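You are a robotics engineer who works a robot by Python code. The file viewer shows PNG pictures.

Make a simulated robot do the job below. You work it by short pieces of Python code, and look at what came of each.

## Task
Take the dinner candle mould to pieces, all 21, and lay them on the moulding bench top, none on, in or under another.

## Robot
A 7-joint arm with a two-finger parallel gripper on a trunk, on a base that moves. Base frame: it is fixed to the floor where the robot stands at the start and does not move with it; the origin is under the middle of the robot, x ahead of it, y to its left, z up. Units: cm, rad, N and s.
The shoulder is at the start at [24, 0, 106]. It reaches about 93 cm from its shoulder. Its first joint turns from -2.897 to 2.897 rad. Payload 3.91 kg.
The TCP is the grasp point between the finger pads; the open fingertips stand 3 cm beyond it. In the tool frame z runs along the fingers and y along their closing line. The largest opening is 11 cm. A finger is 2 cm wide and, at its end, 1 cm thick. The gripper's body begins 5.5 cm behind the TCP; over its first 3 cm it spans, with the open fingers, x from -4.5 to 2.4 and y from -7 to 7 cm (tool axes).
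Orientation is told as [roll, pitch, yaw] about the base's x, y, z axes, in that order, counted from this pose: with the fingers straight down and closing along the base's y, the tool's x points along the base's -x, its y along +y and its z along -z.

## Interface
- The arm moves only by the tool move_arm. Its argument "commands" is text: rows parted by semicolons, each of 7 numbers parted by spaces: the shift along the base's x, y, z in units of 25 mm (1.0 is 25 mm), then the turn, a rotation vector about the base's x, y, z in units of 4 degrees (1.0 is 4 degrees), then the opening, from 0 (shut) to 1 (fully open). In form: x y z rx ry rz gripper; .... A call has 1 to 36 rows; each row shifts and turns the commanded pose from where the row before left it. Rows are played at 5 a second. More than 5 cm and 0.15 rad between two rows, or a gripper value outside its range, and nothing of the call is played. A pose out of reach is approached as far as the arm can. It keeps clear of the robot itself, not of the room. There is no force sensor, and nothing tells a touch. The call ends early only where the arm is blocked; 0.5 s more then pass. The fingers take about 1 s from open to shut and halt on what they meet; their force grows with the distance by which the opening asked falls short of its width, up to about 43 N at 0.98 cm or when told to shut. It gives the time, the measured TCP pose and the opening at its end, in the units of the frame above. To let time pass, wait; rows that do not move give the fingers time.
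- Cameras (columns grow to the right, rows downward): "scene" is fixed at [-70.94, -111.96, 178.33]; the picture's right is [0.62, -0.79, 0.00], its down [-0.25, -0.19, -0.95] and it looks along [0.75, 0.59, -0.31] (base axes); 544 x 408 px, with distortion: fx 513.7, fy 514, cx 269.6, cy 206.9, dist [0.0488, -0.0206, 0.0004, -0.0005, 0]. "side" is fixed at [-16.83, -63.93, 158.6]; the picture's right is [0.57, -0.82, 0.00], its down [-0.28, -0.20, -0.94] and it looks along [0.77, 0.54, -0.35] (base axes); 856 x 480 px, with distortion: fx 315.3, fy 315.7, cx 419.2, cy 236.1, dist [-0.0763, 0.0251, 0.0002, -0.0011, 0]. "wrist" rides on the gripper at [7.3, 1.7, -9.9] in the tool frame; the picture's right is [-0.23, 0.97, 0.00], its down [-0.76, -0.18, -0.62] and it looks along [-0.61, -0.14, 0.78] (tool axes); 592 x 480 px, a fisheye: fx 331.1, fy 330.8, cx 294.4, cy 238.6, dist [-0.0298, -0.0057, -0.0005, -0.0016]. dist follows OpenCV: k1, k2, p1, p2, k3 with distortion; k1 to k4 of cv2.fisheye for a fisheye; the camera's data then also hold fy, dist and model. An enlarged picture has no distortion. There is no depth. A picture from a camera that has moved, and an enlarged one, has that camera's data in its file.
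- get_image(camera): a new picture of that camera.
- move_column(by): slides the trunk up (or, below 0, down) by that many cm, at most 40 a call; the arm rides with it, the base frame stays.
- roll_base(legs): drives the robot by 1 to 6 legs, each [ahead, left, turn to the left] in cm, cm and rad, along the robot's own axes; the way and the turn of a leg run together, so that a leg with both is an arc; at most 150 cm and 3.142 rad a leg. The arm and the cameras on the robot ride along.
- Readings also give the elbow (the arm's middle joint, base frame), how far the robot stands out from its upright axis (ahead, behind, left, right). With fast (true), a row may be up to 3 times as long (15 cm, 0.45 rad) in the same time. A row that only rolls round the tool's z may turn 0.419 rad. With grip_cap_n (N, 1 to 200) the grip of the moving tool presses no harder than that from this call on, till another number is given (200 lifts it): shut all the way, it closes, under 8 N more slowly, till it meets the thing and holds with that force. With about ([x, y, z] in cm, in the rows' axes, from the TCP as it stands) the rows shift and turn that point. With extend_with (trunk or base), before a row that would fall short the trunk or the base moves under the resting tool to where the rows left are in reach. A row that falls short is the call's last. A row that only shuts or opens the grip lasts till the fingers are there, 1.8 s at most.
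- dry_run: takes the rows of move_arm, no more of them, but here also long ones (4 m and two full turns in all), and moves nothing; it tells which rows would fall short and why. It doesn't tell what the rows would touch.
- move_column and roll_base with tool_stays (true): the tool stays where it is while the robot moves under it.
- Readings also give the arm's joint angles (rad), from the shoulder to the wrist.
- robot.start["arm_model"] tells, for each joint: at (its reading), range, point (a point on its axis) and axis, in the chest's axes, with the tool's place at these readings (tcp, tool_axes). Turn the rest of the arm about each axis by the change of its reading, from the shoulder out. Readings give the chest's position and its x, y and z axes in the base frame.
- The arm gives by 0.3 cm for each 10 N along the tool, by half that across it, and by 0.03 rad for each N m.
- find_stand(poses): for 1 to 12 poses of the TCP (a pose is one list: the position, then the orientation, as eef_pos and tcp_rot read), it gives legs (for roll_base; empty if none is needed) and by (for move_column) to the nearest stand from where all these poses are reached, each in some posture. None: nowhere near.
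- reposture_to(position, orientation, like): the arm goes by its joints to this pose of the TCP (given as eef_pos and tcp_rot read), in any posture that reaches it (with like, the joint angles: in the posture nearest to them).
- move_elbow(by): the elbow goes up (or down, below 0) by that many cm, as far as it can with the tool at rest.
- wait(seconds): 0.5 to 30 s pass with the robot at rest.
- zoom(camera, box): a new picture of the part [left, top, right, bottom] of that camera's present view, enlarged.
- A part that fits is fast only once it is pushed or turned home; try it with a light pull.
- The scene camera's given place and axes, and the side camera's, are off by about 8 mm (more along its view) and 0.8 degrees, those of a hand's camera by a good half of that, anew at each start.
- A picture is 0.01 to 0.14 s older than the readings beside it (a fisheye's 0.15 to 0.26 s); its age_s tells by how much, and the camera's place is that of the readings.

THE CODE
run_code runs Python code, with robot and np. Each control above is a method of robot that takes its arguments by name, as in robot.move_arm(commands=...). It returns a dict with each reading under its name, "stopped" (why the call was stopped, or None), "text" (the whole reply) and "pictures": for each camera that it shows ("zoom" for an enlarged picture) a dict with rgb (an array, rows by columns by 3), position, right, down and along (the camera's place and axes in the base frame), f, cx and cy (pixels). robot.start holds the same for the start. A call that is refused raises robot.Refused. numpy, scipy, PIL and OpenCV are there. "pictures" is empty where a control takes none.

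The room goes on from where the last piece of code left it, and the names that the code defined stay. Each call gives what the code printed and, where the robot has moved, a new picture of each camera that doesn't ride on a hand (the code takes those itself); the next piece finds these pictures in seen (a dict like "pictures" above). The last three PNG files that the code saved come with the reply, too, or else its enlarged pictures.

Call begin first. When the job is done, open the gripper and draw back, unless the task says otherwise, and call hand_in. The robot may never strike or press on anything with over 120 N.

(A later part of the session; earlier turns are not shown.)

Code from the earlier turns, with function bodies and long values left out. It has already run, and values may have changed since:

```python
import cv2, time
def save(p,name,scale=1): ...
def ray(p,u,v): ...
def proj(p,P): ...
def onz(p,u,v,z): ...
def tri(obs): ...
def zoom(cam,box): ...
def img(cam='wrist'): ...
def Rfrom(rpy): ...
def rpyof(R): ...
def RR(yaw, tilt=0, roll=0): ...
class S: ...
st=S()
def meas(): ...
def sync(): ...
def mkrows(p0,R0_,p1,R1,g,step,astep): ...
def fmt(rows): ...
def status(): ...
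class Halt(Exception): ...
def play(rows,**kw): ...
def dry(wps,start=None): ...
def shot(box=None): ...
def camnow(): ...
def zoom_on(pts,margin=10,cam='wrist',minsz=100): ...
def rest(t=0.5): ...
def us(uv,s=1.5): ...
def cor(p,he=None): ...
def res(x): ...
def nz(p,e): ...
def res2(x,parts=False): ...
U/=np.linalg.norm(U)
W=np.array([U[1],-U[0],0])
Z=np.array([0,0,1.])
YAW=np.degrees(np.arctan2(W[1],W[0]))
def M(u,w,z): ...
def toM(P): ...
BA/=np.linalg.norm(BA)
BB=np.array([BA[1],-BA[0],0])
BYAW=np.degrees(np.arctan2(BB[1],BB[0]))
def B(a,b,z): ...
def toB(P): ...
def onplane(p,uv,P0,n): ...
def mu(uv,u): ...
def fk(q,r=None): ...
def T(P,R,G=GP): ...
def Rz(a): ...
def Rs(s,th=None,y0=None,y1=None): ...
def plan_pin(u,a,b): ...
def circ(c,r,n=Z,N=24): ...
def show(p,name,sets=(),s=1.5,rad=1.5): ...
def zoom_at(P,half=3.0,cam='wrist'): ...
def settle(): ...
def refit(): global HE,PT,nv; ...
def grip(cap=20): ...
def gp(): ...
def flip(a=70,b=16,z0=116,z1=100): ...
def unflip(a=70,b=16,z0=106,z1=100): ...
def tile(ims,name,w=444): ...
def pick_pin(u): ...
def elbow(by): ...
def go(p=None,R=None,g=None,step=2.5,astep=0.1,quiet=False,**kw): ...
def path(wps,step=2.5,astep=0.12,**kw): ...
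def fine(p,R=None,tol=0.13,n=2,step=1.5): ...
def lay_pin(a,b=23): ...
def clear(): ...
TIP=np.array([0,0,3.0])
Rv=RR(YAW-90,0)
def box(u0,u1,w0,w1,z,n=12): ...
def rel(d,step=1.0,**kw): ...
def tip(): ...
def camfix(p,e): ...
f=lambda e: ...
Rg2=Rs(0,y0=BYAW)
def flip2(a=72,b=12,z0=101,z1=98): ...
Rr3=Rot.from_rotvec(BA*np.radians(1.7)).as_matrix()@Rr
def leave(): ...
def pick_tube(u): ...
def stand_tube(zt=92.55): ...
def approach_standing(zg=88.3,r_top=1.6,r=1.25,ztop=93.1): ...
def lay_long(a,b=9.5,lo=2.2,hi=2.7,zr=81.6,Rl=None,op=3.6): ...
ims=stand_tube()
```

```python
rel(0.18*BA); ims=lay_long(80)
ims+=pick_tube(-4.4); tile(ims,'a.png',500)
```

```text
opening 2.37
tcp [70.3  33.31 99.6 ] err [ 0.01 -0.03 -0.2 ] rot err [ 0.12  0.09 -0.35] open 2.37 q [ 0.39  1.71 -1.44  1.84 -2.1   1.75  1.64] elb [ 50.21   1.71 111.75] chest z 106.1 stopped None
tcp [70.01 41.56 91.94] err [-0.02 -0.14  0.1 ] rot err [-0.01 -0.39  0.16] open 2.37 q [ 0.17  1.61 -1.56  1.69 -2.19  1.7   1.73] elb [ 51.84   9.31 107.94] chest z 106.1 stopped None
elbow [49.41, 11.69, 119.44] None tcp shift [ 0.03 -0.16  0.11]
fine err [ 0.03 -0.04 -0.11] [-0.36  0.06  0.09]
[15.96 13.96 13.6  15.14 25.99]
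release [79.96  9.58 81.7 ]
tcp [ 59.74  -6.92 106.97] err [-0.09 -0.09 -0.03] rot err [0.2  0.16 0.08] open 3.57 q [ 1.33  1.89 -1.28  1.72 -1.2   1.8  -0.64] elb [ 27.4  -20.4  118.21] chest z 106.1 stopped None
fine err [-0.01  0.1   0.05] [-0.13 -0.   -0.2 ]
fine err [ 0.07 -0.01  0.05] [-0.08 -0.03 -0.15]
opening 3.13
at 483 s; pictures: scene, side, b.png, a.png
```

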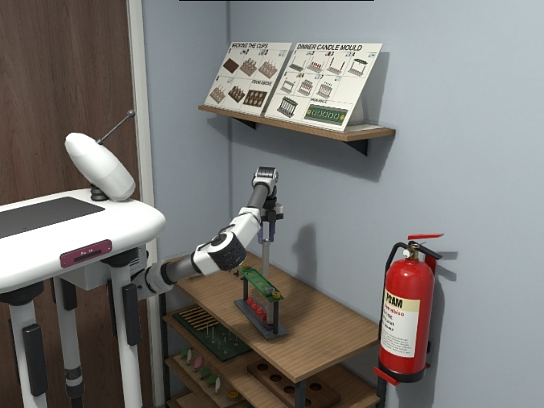

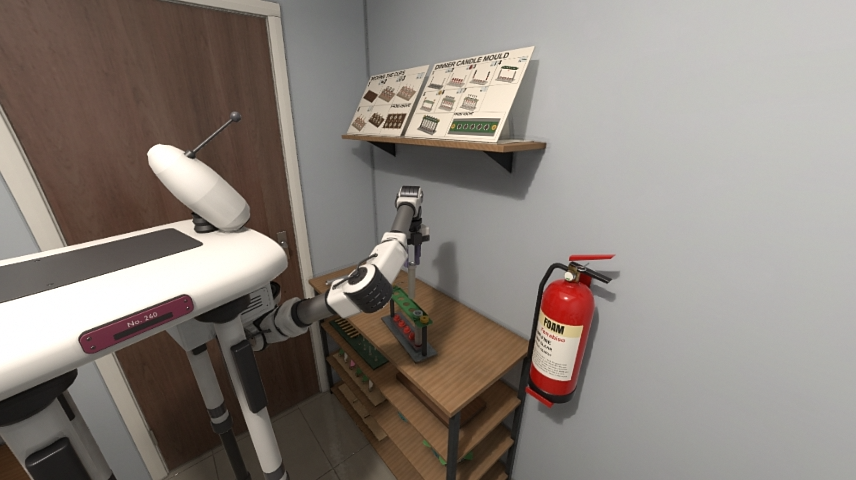

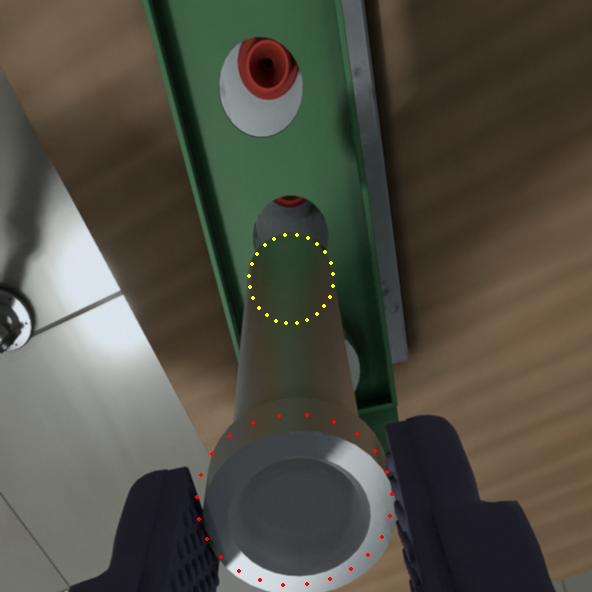

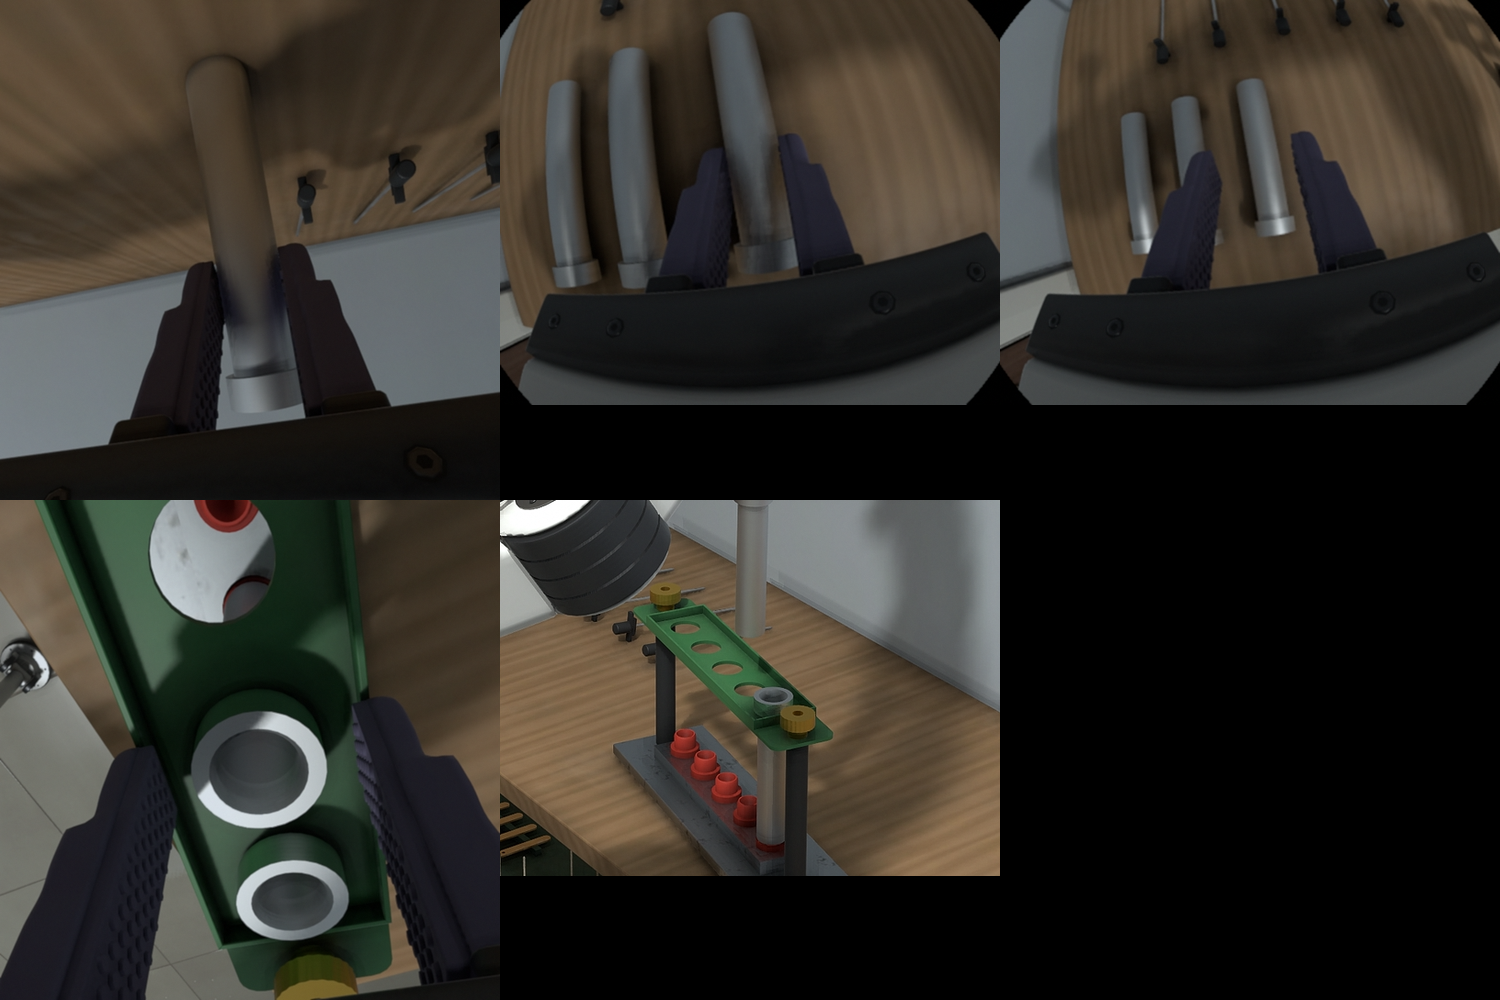

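```python
ims=stand_tube(); tile(ims,'a.png',500); approach_standing()
```

```text
fine err [ 0.13 -0.13 -0.04] [-0.15  0.07  0.25]
stand [65.87 13.98 92.72]
tcp [67.52 27.53 99.12] err [ 0.09 -0.08  0.31] rot err [ 0.03 -0.03  0.11] open 6.0 q [ 0.58  1.92 -1.6   2.1  -2.13  1.59 -1.3 ] elb [ 46.46  -3.67 118.01] chest z 106.15 stopped None
fine err [-0.08 -0.06 -0.1 ] [-0.2  -0.03  0.25]
[13.34 11.34 10.39 11.72 12.21]
at 508 s; pictures: scene, side, a.png, b.png
```

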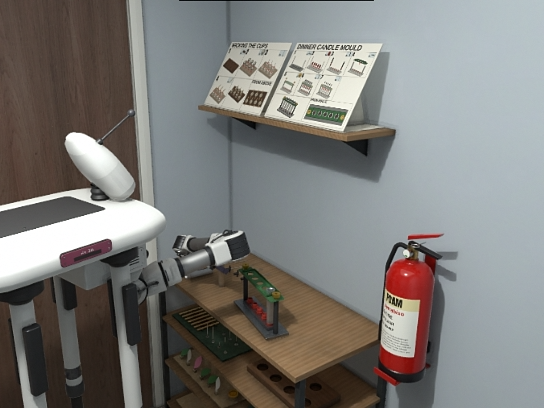

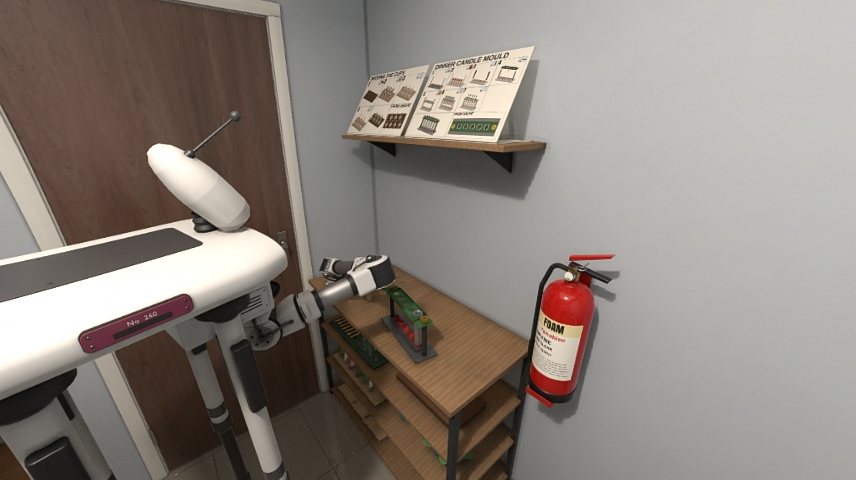

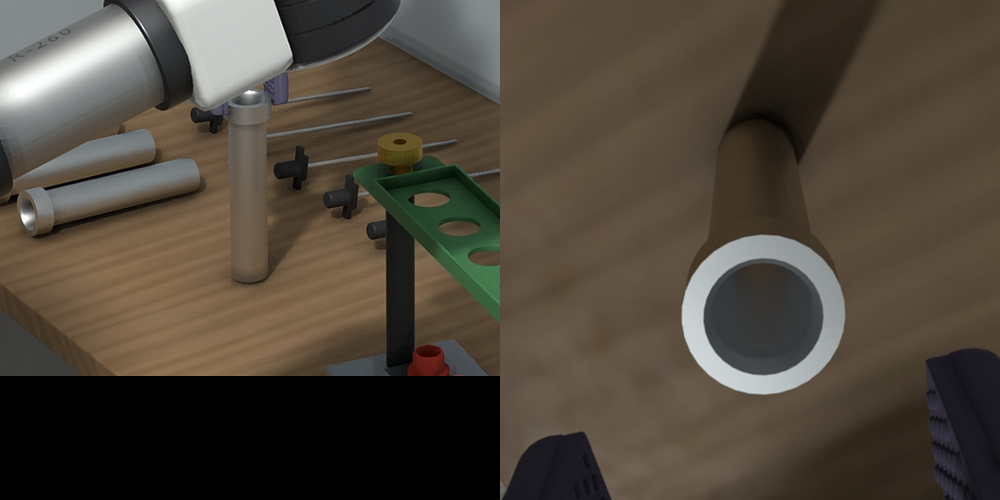

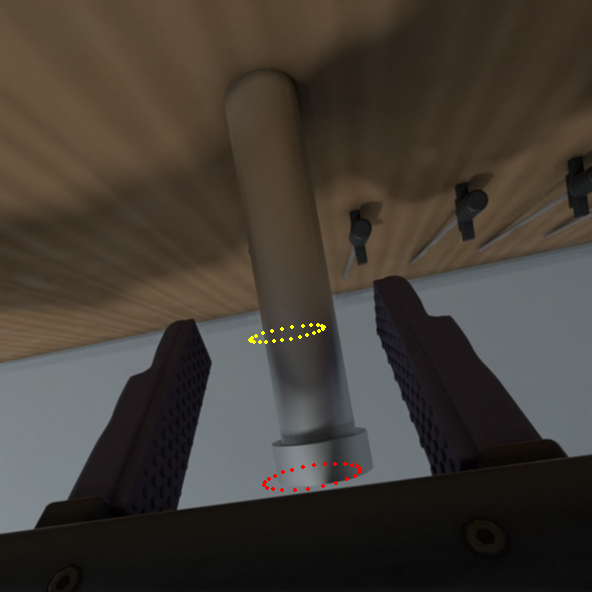

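```python
rel(0.45*BA); ims=lay_long(74)
ims+=pick_tube(-8.8); tile(ims,'a.png',500)
```

```text
opening 2.38
tcp [70.2  33.57 99.81] err [-0.09  0.23  0.01] rot err [ 0.44  0.12 -0.1 ] open 2.38 q [ 0.39  1.7  -1.43  1.84 -2.1   1.75  1.63] elb [ 50.55   1.46 111.3 ] chest z 106.1 stopped None
tcp [68.57 35.86 91.71] err [ 0.12 -0.05 -0.13] rot err [-0.36 -0.47 -0.2 ] open 2.38 q [ 0.34  1.61 -1.55  1.86 -2.2   1.72  1.74] elb [ 50.99   3.5  107.26] chest z 106.1 stopped None
elbow [48.9, 5.99, 120.18] None tcp shift [ 0.09 -0.1  -0.11]
fine err [-0.05  0.08 -0.12] [0.18 0.16 0.31]
[13.63 11.63 10.84 12.34 20.54]
release [73.88  9.66 81.54]
tcp [ 58.17 -10.72 106.73] err [ 0.25  0.07 -0.27] rot err [-0.13 -0.    0.02] open 3.59 q [ 1.42  1.89 -1.28  1.72 -1.21  1.79 -0.72] elb [ 24.56 -20.82 118.2 ] chest z 105.94 stopped None
fine err [-0.09  0.12  0.06] [-0.13 -0.   -0.09]
fine err [-0.1   0.01 -0.01] [-0.06  0.28  0.14]
opening 3.11
at 553 s; pictures: scene, side, b.png, a.png
```

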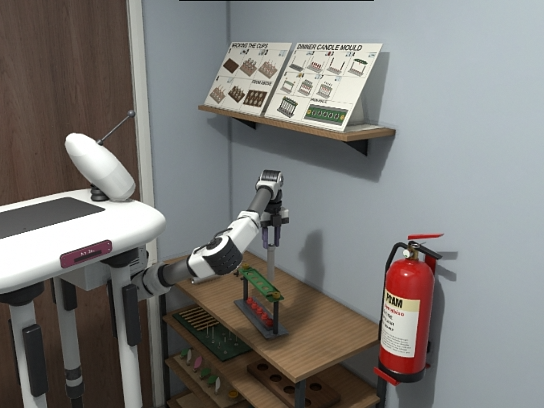

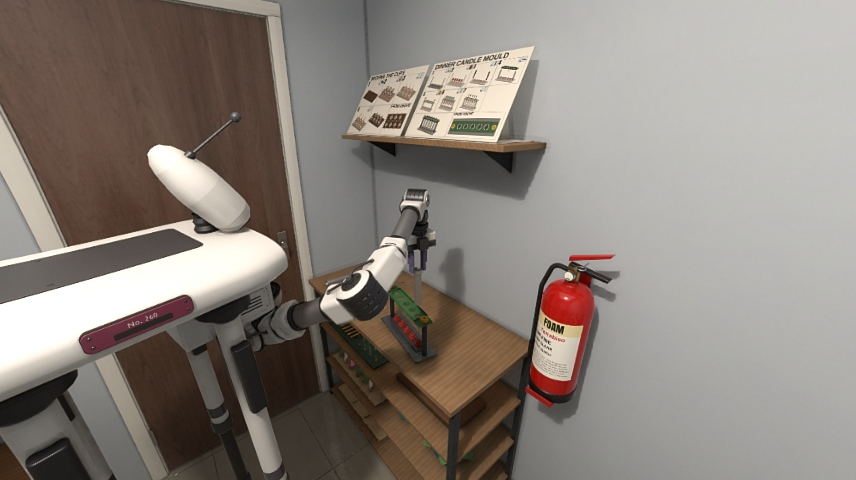

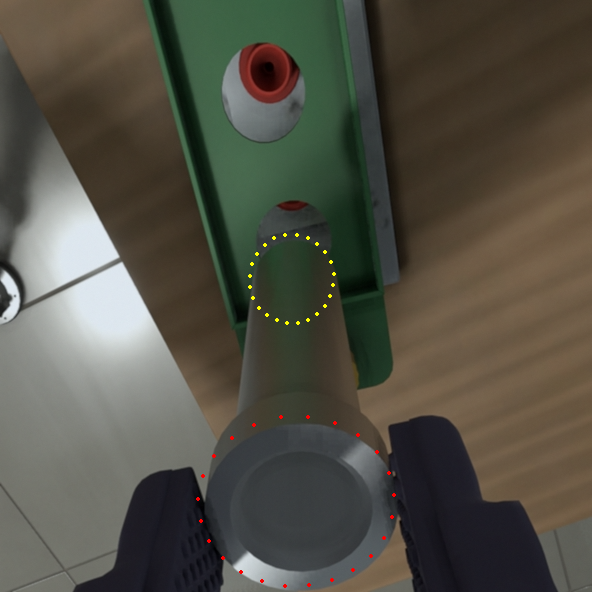

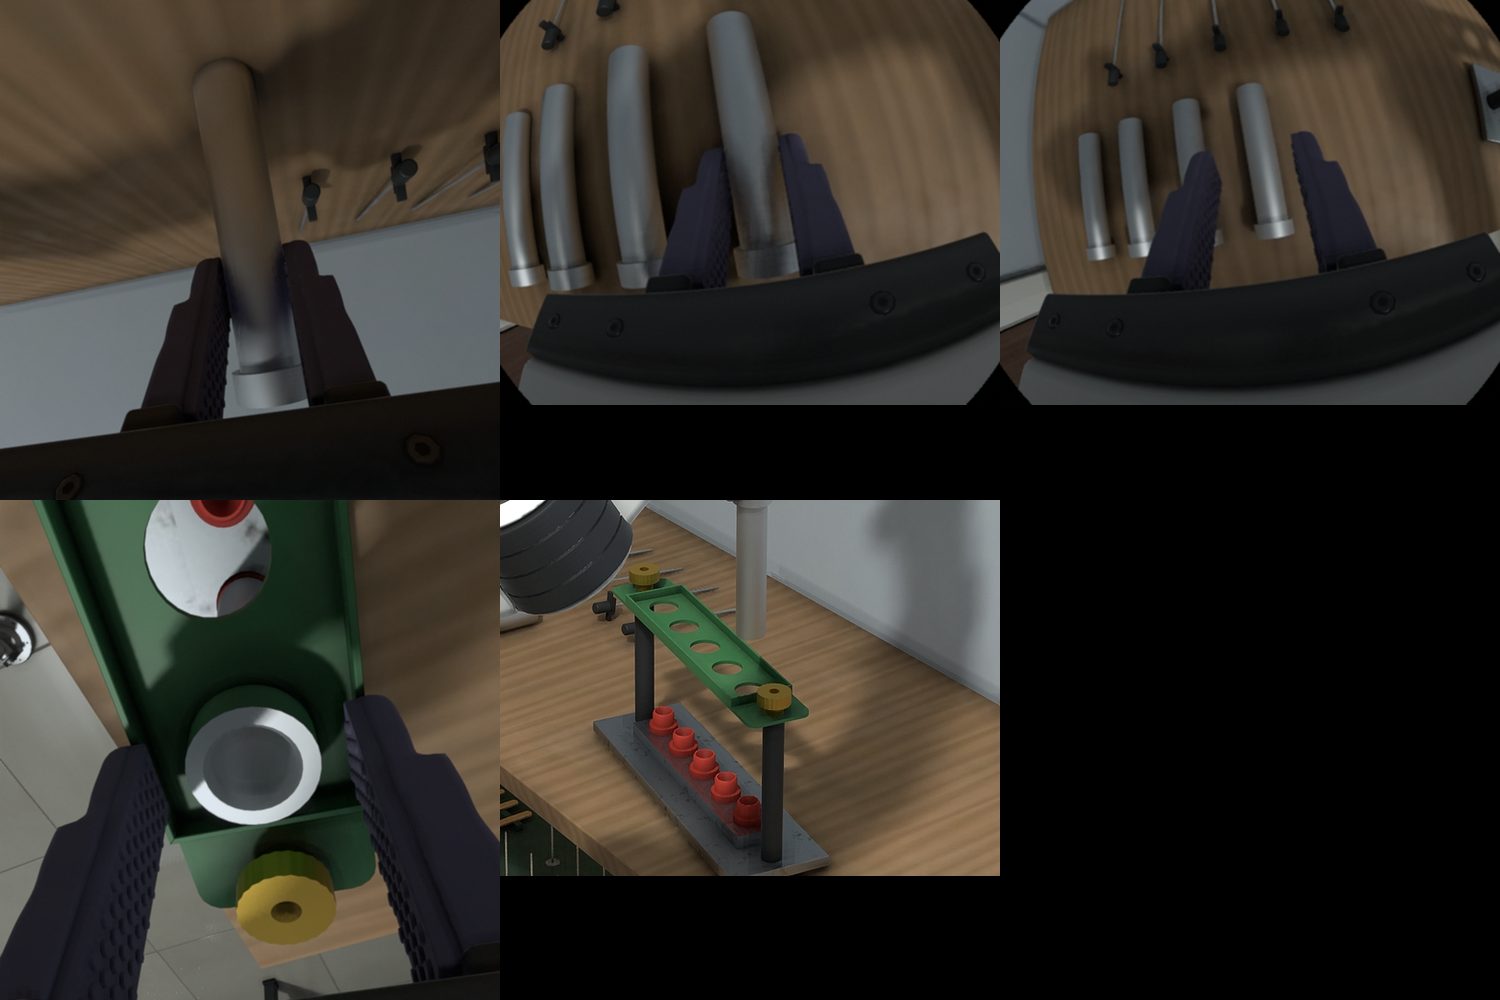

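```python
ims=stand_tube(); tile(ims,'a.png',500); approach_standing()
```

```text
fine err [-0.07  0.16 -0.1 ] [-0.21  0.1   0.14]
stand [66.1  14.03 92.62]
tcp [67.57 27.84 98.88] err [0.03 0.03 0.07] rot err [-0.24  0.4   0.19] open 6.0 q [ 0.57  1.9  -1.59  2.1  -2.14  1.61 -1.32] elb [ 46.51  -3.28 117.84] chest z 105.97 stopped None
fine err [-0.04 -0.06  0.03] [-0.28 -0.18  0.15]
[12.59 10.59  9.86 11.3  12.35]
at 578 s; pictures: scene, side, a.png, b.png
```

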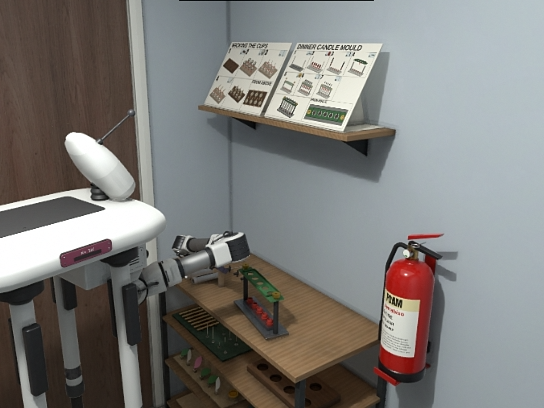

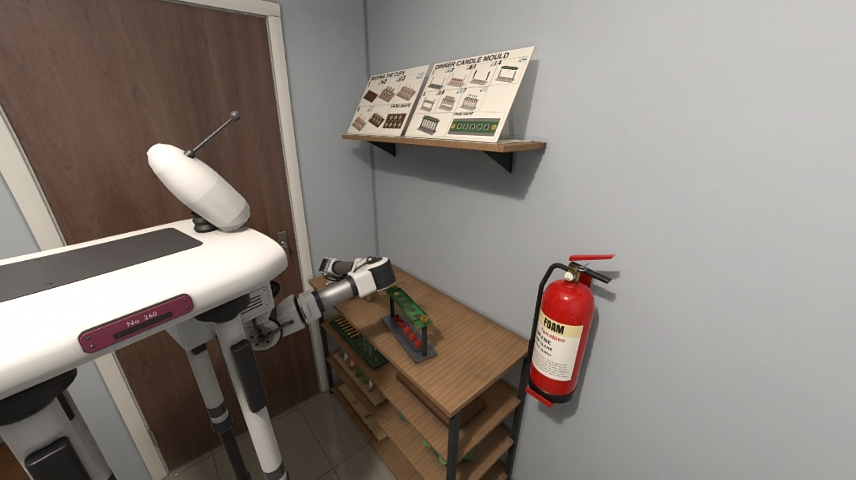

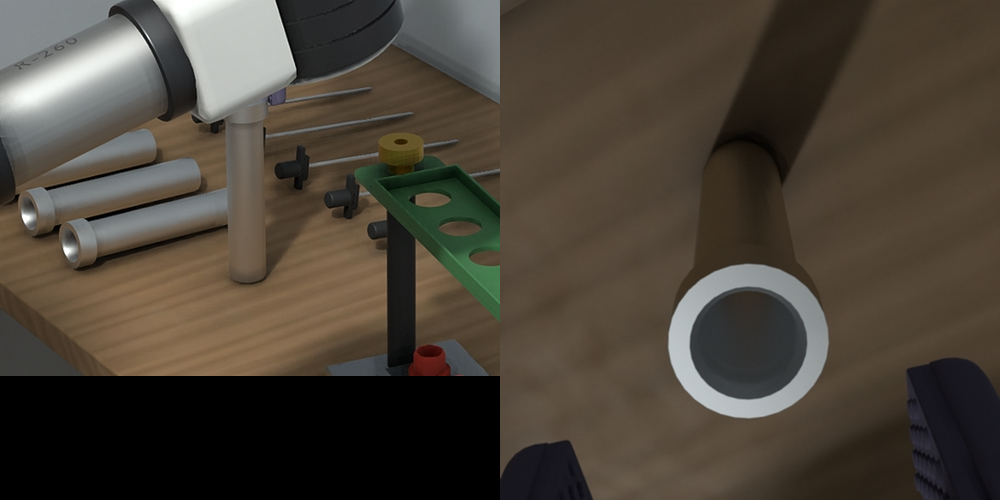

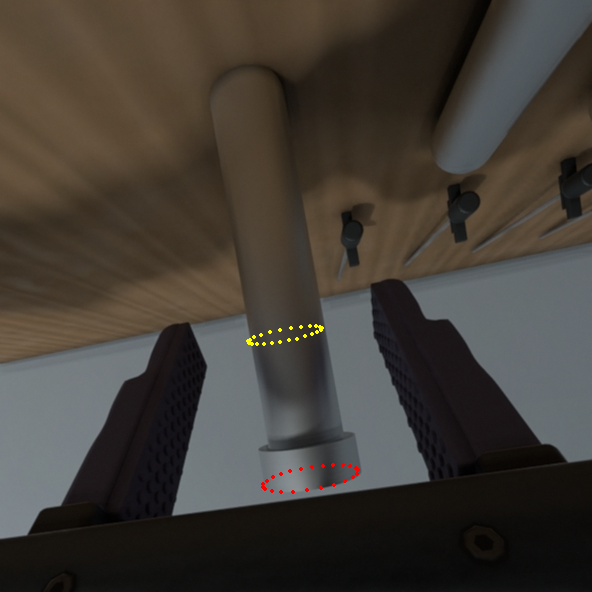

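```python
ims=lay_long(68)
path([(T(B(68,12,104),RR(BYAW-180,-15),TIP),RR(BYAW-180,-15)),(T(M(13.2,0,103),Rv,TIP),Rv)],step=3)
go(g=4.4/11,quiet=True)
fine(T(M(13.2,0.08,97.3),Rv,TIP))
z=zoom_at(M(13.2,0,96),4); show(z,'b.png',[(circ(M(13.2,0.08,96.55),1.4),'red')])
tile(ims,'a.png',500)
```

```text
opening 2.35
tcp [70.16 33.37 99.68] err [-0.13  0.03 -0.12] rot err [-0.11  0.1  -0.08] open 2.35 q [ 0.39  1.72 -1.44  1.83 -2.09  1.74  1.63] elb [ 50.35   1.67 111.72] chest z 105.78 stopped None
tcp [67.06 30.17 91.84] err [ 0.18  0.05 -0.  ] rot err [0.12 0.11 0.1 ] open 2.35 q [ 0.5   1.62 -1.54  2.01 -2.17  1.7   1.74] elb [ 49.22  -2.23 107.42] chest z 105.79 stopped None
elbow [47.56, 0.38, 119.58] None tcp shift [0.19 0.24 0.08]
fine err [-0.06  0.06  0.05] [ 0.09  0.   -0.07]
[14.1  12.1  10.8  12.1  15.44]
release [67.98  9.41 81.53]
tcp [ 67.56   9.1  106.01] err [0.06 0.08 0.01] rot err [ 0.29 -0.59  0.08] open 3.57 q [ 0.9   1.87 -1.33  1.59 -1.26  1.78 -0.36] elb [ 39.9  -12.69 117.62] chest z 105.86 stopped None
fine err [ 0.    0.26 -0.04] [ 0.07  0.28 -0.15]
at 611 s; pictures: scene, side, b.png, a.png
```

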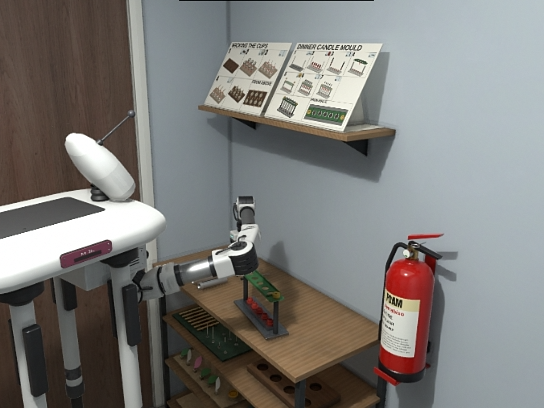

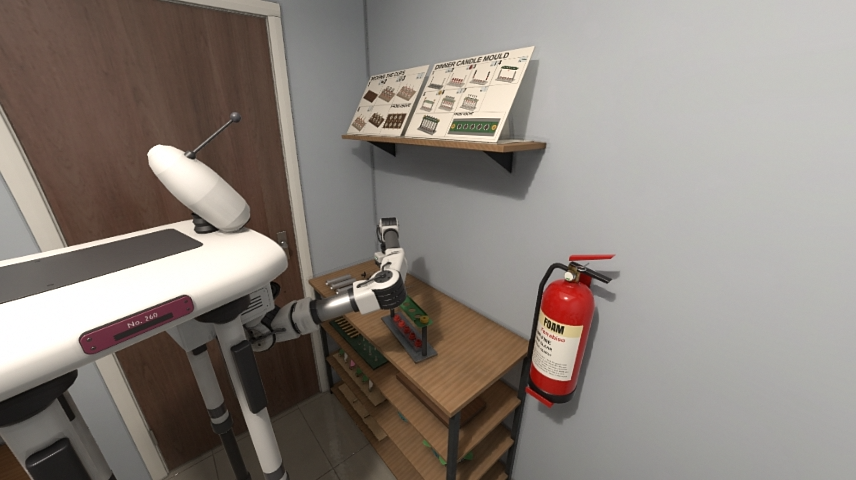

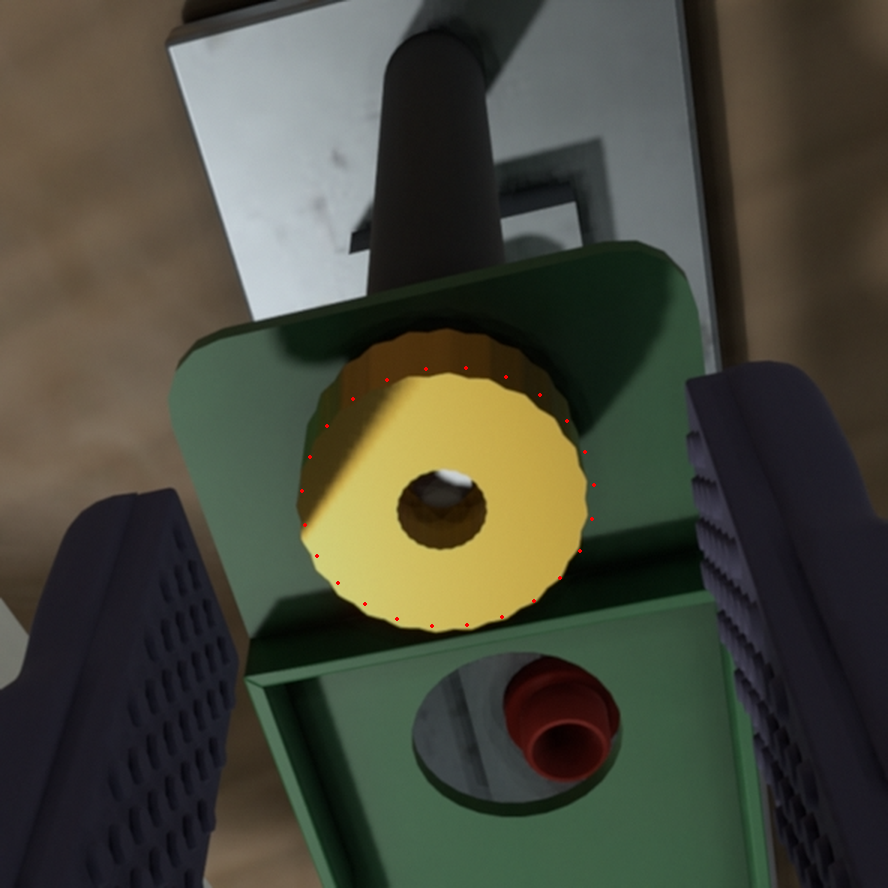

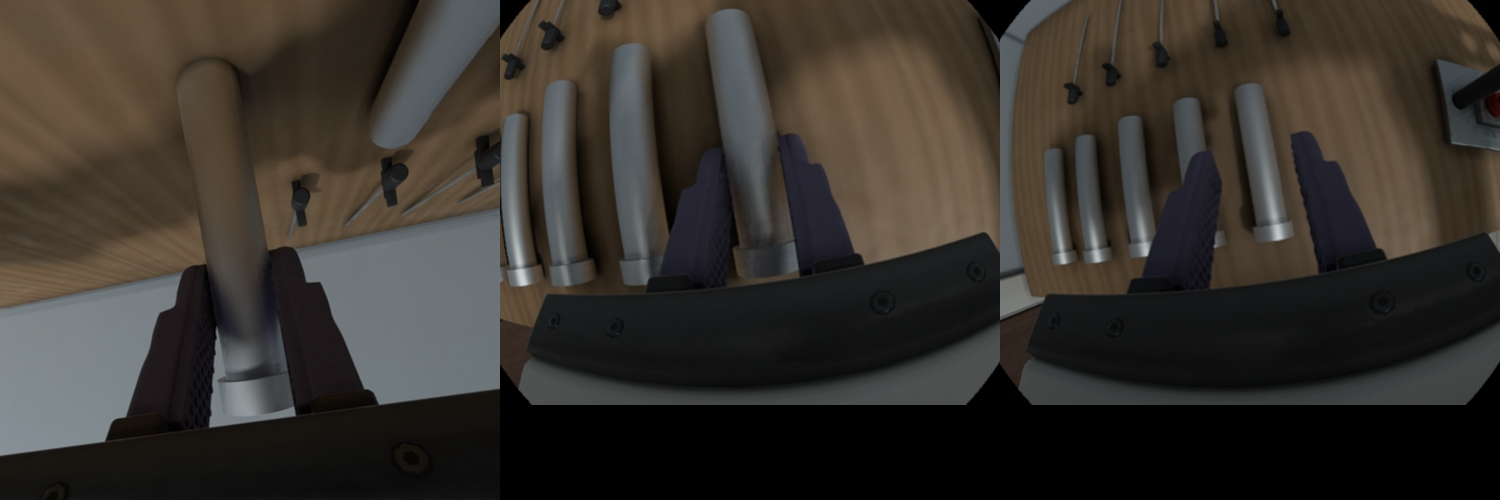

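```python
k=M(13.17,0.03,95.1)
go(T(k+0.7*Z,Rv,TIP),step=0.6,quiet=True); rest(); fine(T(k,Rv,TIP),step=0.4)
o=grip(10); ims=[zoom_at(M(13.2,0,96),4),zoom_at(M(13.2,0,95),5,'side')]
p0=meas()[0]; rel([0,0,0.6],step=0.15); rest(); print(meas()[0]-p0,st.r['opening'])
ims+=[zoom_at(M(13.2,0,96),4),zoom_at(M(13.2,0,95),5,'side')]
tile([ims[0],ims[2]],'a.png',592); save(zoom_at(M(0,0,88),18,'scene'),'b.png',1.5)
```

```text
fine err [-0.02  0.01  0.06] [-0.41  0.07  0.03]
opening 2.77
[0.03 0.09 0.4 ] 2.76
at 618 s; pictures: scene, side, a.png, b.png
```

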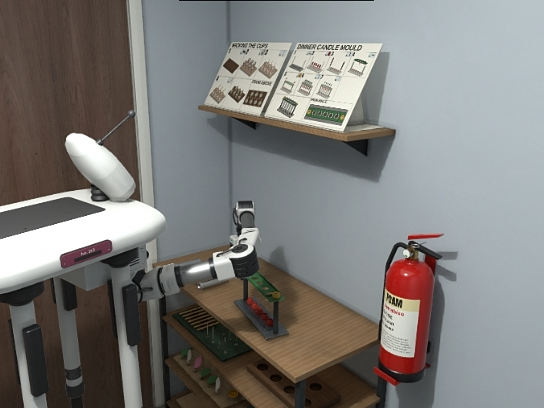

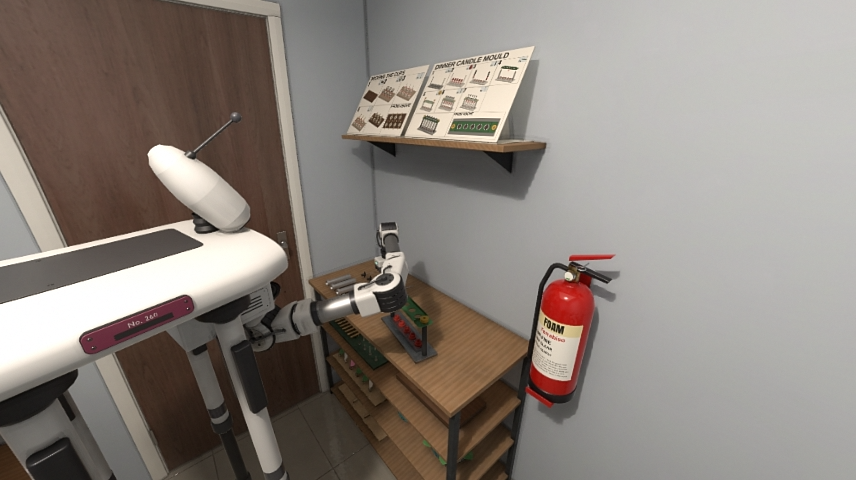

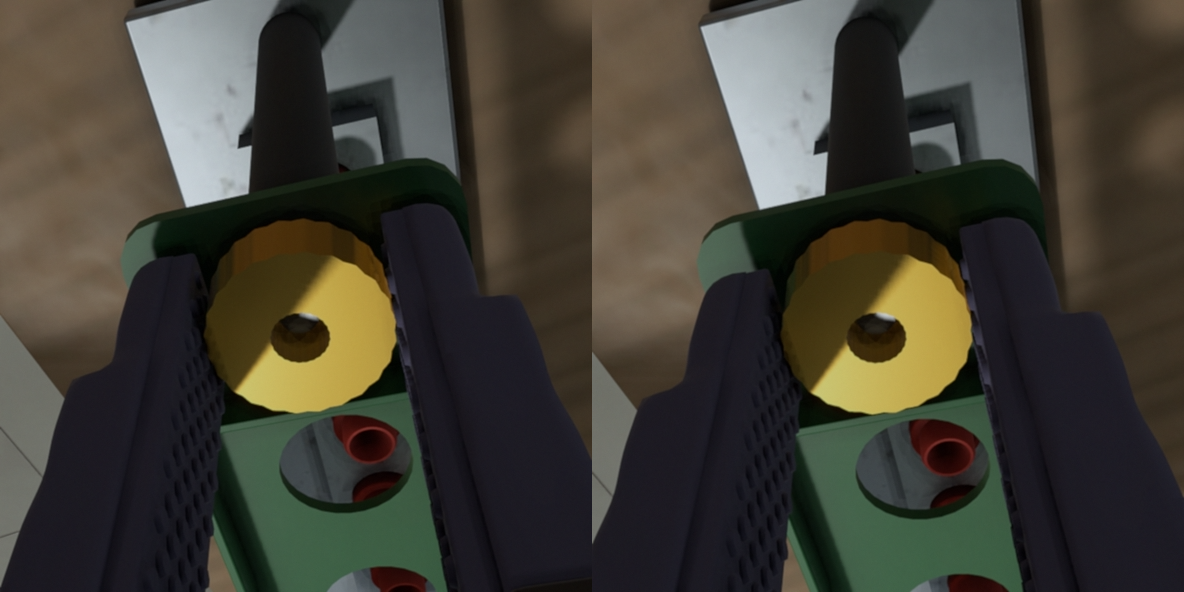

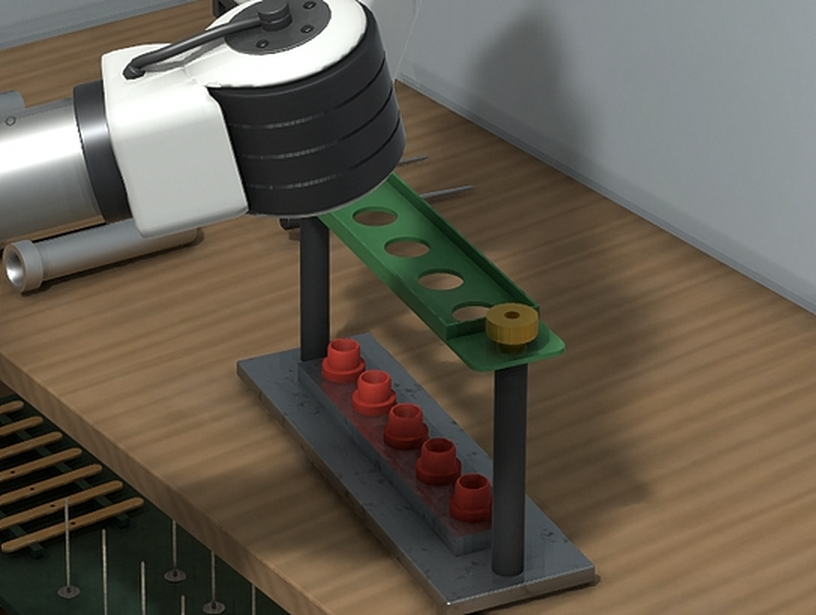

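```python
def rect(p,ctr,half=2.5,n=500):
    # view resampled on the level plane through ctr; right = +W, up = +U
    g=np.linspace(-half,half,n); Wg,Ug=np.meshgrid(g,-g)
    P=ctr+Wg[...,None]*W+Ug[...,None]*U
    uv=proj(cor(p),P.reshape(-1,3)).reshape(n,n,2).astype(np.float32)
    return cv2.remap(p['rgb'],uv[...,0],uv[...,1],cv2.INTER_LINEAR)
def axis_at(p,z):
    t,R=p['tcp']; return t+R[:,2]*(z-t[2])/R[2,2]
def nutview(zt=96.55):
    z=zoom_at(axis_at({'tcp':meas()},zt),3.5)
    z['tcp']=(np.array(z['position'])-meas()[1]@np.array([7.3,1.7,-9.9]),meas()[1])
    im=rect(z,axis_at(z,zt)).copy()
    cv2.circle(im,(250,250),140,(255,0,0),1); cv2.circle(im,(250,250),40,(255,0,0),1); cv2.drawMarker(im,(250,250),(255,0,0),cv2.MARKER_CROSS,14,1)
    return {'rgb':im,'z':z}
go(g=4.4/11,quiet=True); rest()
k=M(13.17,0.03,97.2)
fine(T(k,Rv,TIP),step=0.7); ims=[nutview()]; print(toM(axis_at(ims[-1]['z'],96.55)))
for y in (-80,-160):
    Rn=RR(YAW-90+y,0); go(T(k,Rn,TIP),Rn,astep=0.14); rest(); ims.append(nutview()); print(toM(axis_at(ims[-1]['z'],96.55)))
tile(ims,'a.png',500)
```

```text
fine err [-0.    0.02 -0.07] [ 0.23 -0.05 -0.15]
[13.26  0.13 96.55]
tcp [ 67.59   8.95 100.24] err [ 0.08 -0.03  0.04] rot err [-0.07 -0.04  0.03] open 4.37 q [ 0.93  1.92 -1.51  1.66 -1.22  1.6   1.02] elb [ 38.86 -13.06 118.31] chest z 105.86 stopped None
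[13.21  0.11 96.55]
tcp [ 67.39   9.15 100.27] err [-0.12  0.17  0.07] rot err [-0.17  0.02 -0.07] open 4.37 q [ 0.93  1.96 -1.54  1.66 -1.19  1.57  2.41] elb [ 38.79 -12.75 119.53] chest z 105.9 stopped None
[13.2   0.11 96.55]
at 627 s; pictures: scene, side, a.png
```

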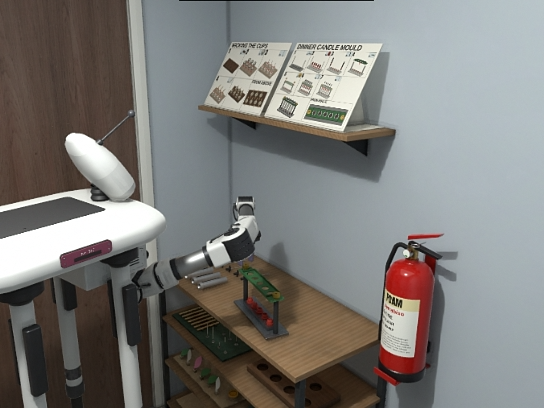

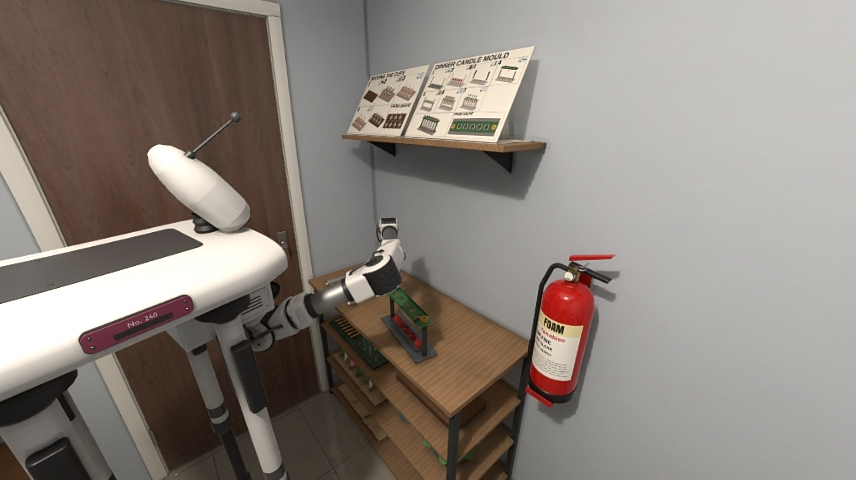

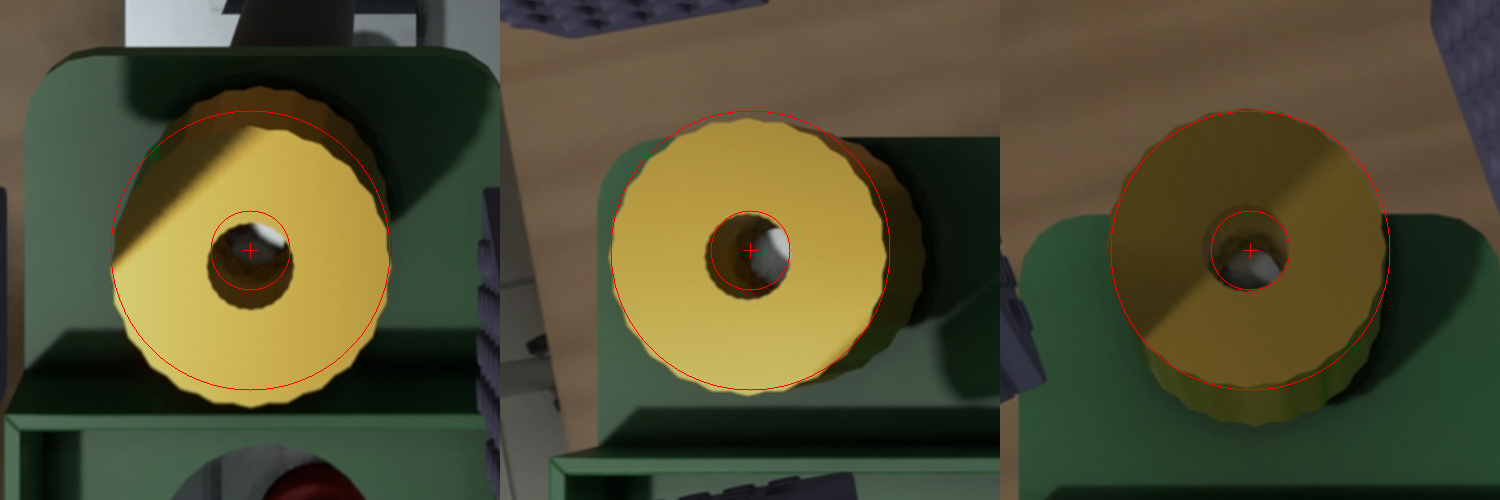

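```python
def turn(deg,dz=0,per=12):
    n=int(np.ceil(abs(deg)/per)); play([[0,0,dz/n/2.5,0,0,deg/n/4,st.g]]*n)
    st.R=Rz(deg)@st.R; st.p=st.p+dz*Z
rel(-0.06*U-0.02*W+(95.67-tip()[2])*Z,step=0.4); rest(); print(toM(tip()))
ims=[nutview()]
o=grip(15); ims.append(nutview()); s0=zoom_at(M(0,0,88),18,'scene')
turn(45,per=6); rest(); status(); ims.append(nutview())
turn(45,per=6); rest(); status(); ims.append(nutview()); s1=zoom_at(M(0,0,88),18,'scene')
tile(ims,'a.png',500); tile([s0,s1],'b.png',700)
```

```text
[13.22 -0.02 95.56]
opening 2.69
tcp [67.44  9.06 98.57] err [-0.03  0.13 -0.03] rot err [-0.02 -0.16  0.02] open 2.69 q [ 0.94  1.86 -1.49  1.69 -1.28  1.61  1.66] elb [ 39.66 -13.45 116.44] chest z 106.01 stopped None
tcp [67.52  9.09 98.62] err [0.05 0.16 0.02] rot err [ 0.05 -0.12  0.17] open 2.66 q [ 0.93  1.8  -1.44  1.69 -1.32  1.66  0.89] elb [ 39.65 -14.03 114.74] chest z 106.01 stopped None
at 636 s; pictures: scene, side, a.png, b.png
```

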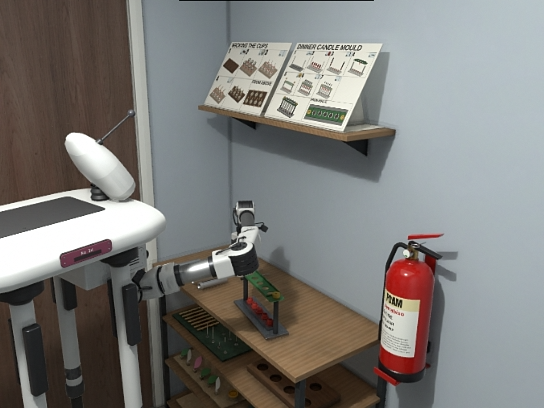

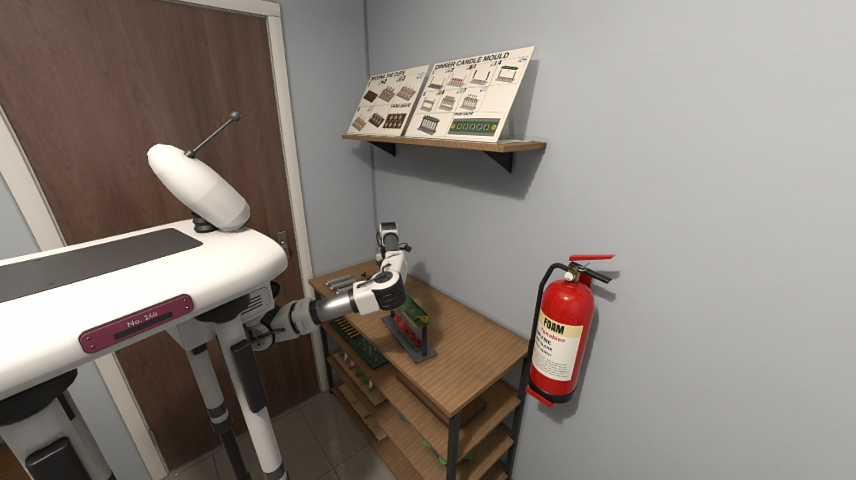

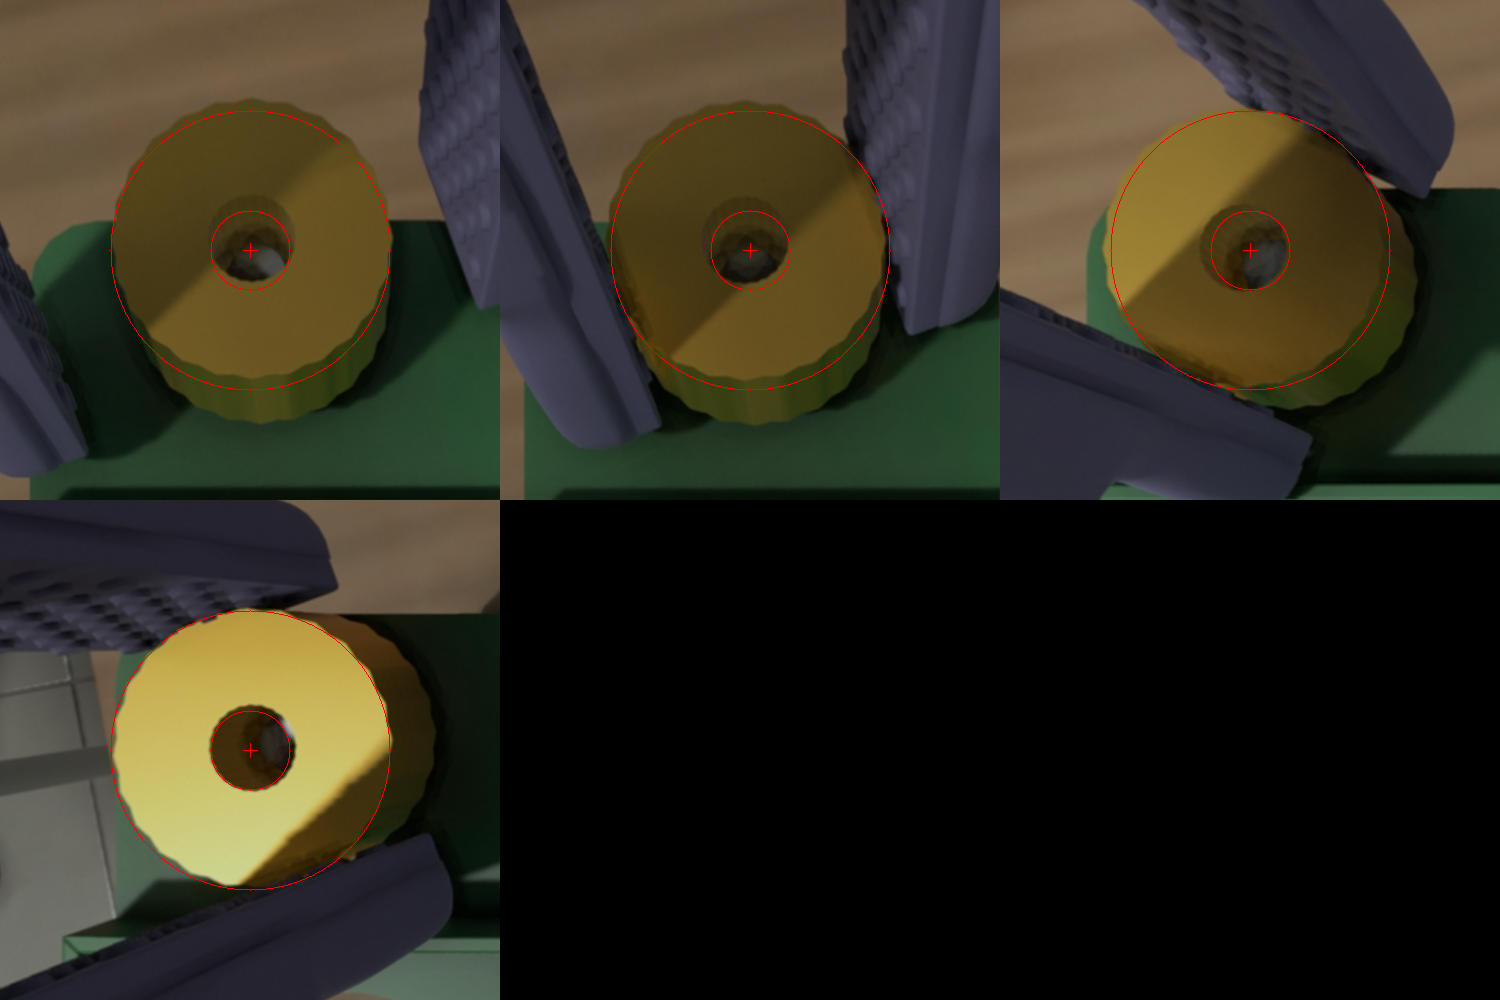

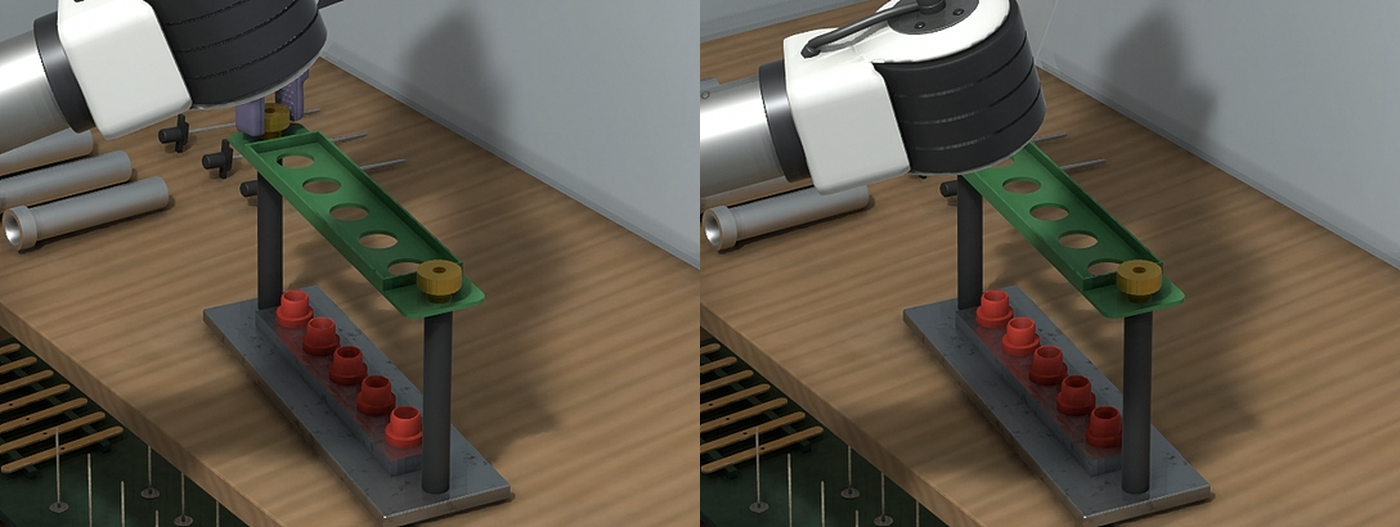

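```python
before=ims[0]
turn(70,per=7,dz=0.03); rest(); status()
z=zoom_at(M(13.2,0,96),4); n1=nutview()
turn(120,per=8,dz=0.06); rest(); status(); n2=nutview()
tile([z,n1,n2],'a.png',592); save(zoom_at(M(13,0,94),5,'scene'),'b.png',1.5)
```

```text
tcp [67.54  8.97 98.72] err [0.07 0.04 0.09] rot err [ 0.03 -0.33  0.43] open 2.66 q [ 0.92  1.73 -1.37  1.69 -1.39  1.74 -0.32] elb [ 40.3  -13.82 112.14] chest z 105.78 stopped None
tcp [67.44  9.02 98.62] err [-0.03  0.09 -0.07] rot err [ 0.15 -0.45  0.4 ] open 2.66 q [ 0.92  1.75 -1.4   1.69 -1.37  1.71 -2.42] elb [ 40.31 -13.93 113.29] chest z 106.16 stopped None
at 643 s; pictures: scene, side, a.png, b.png
```

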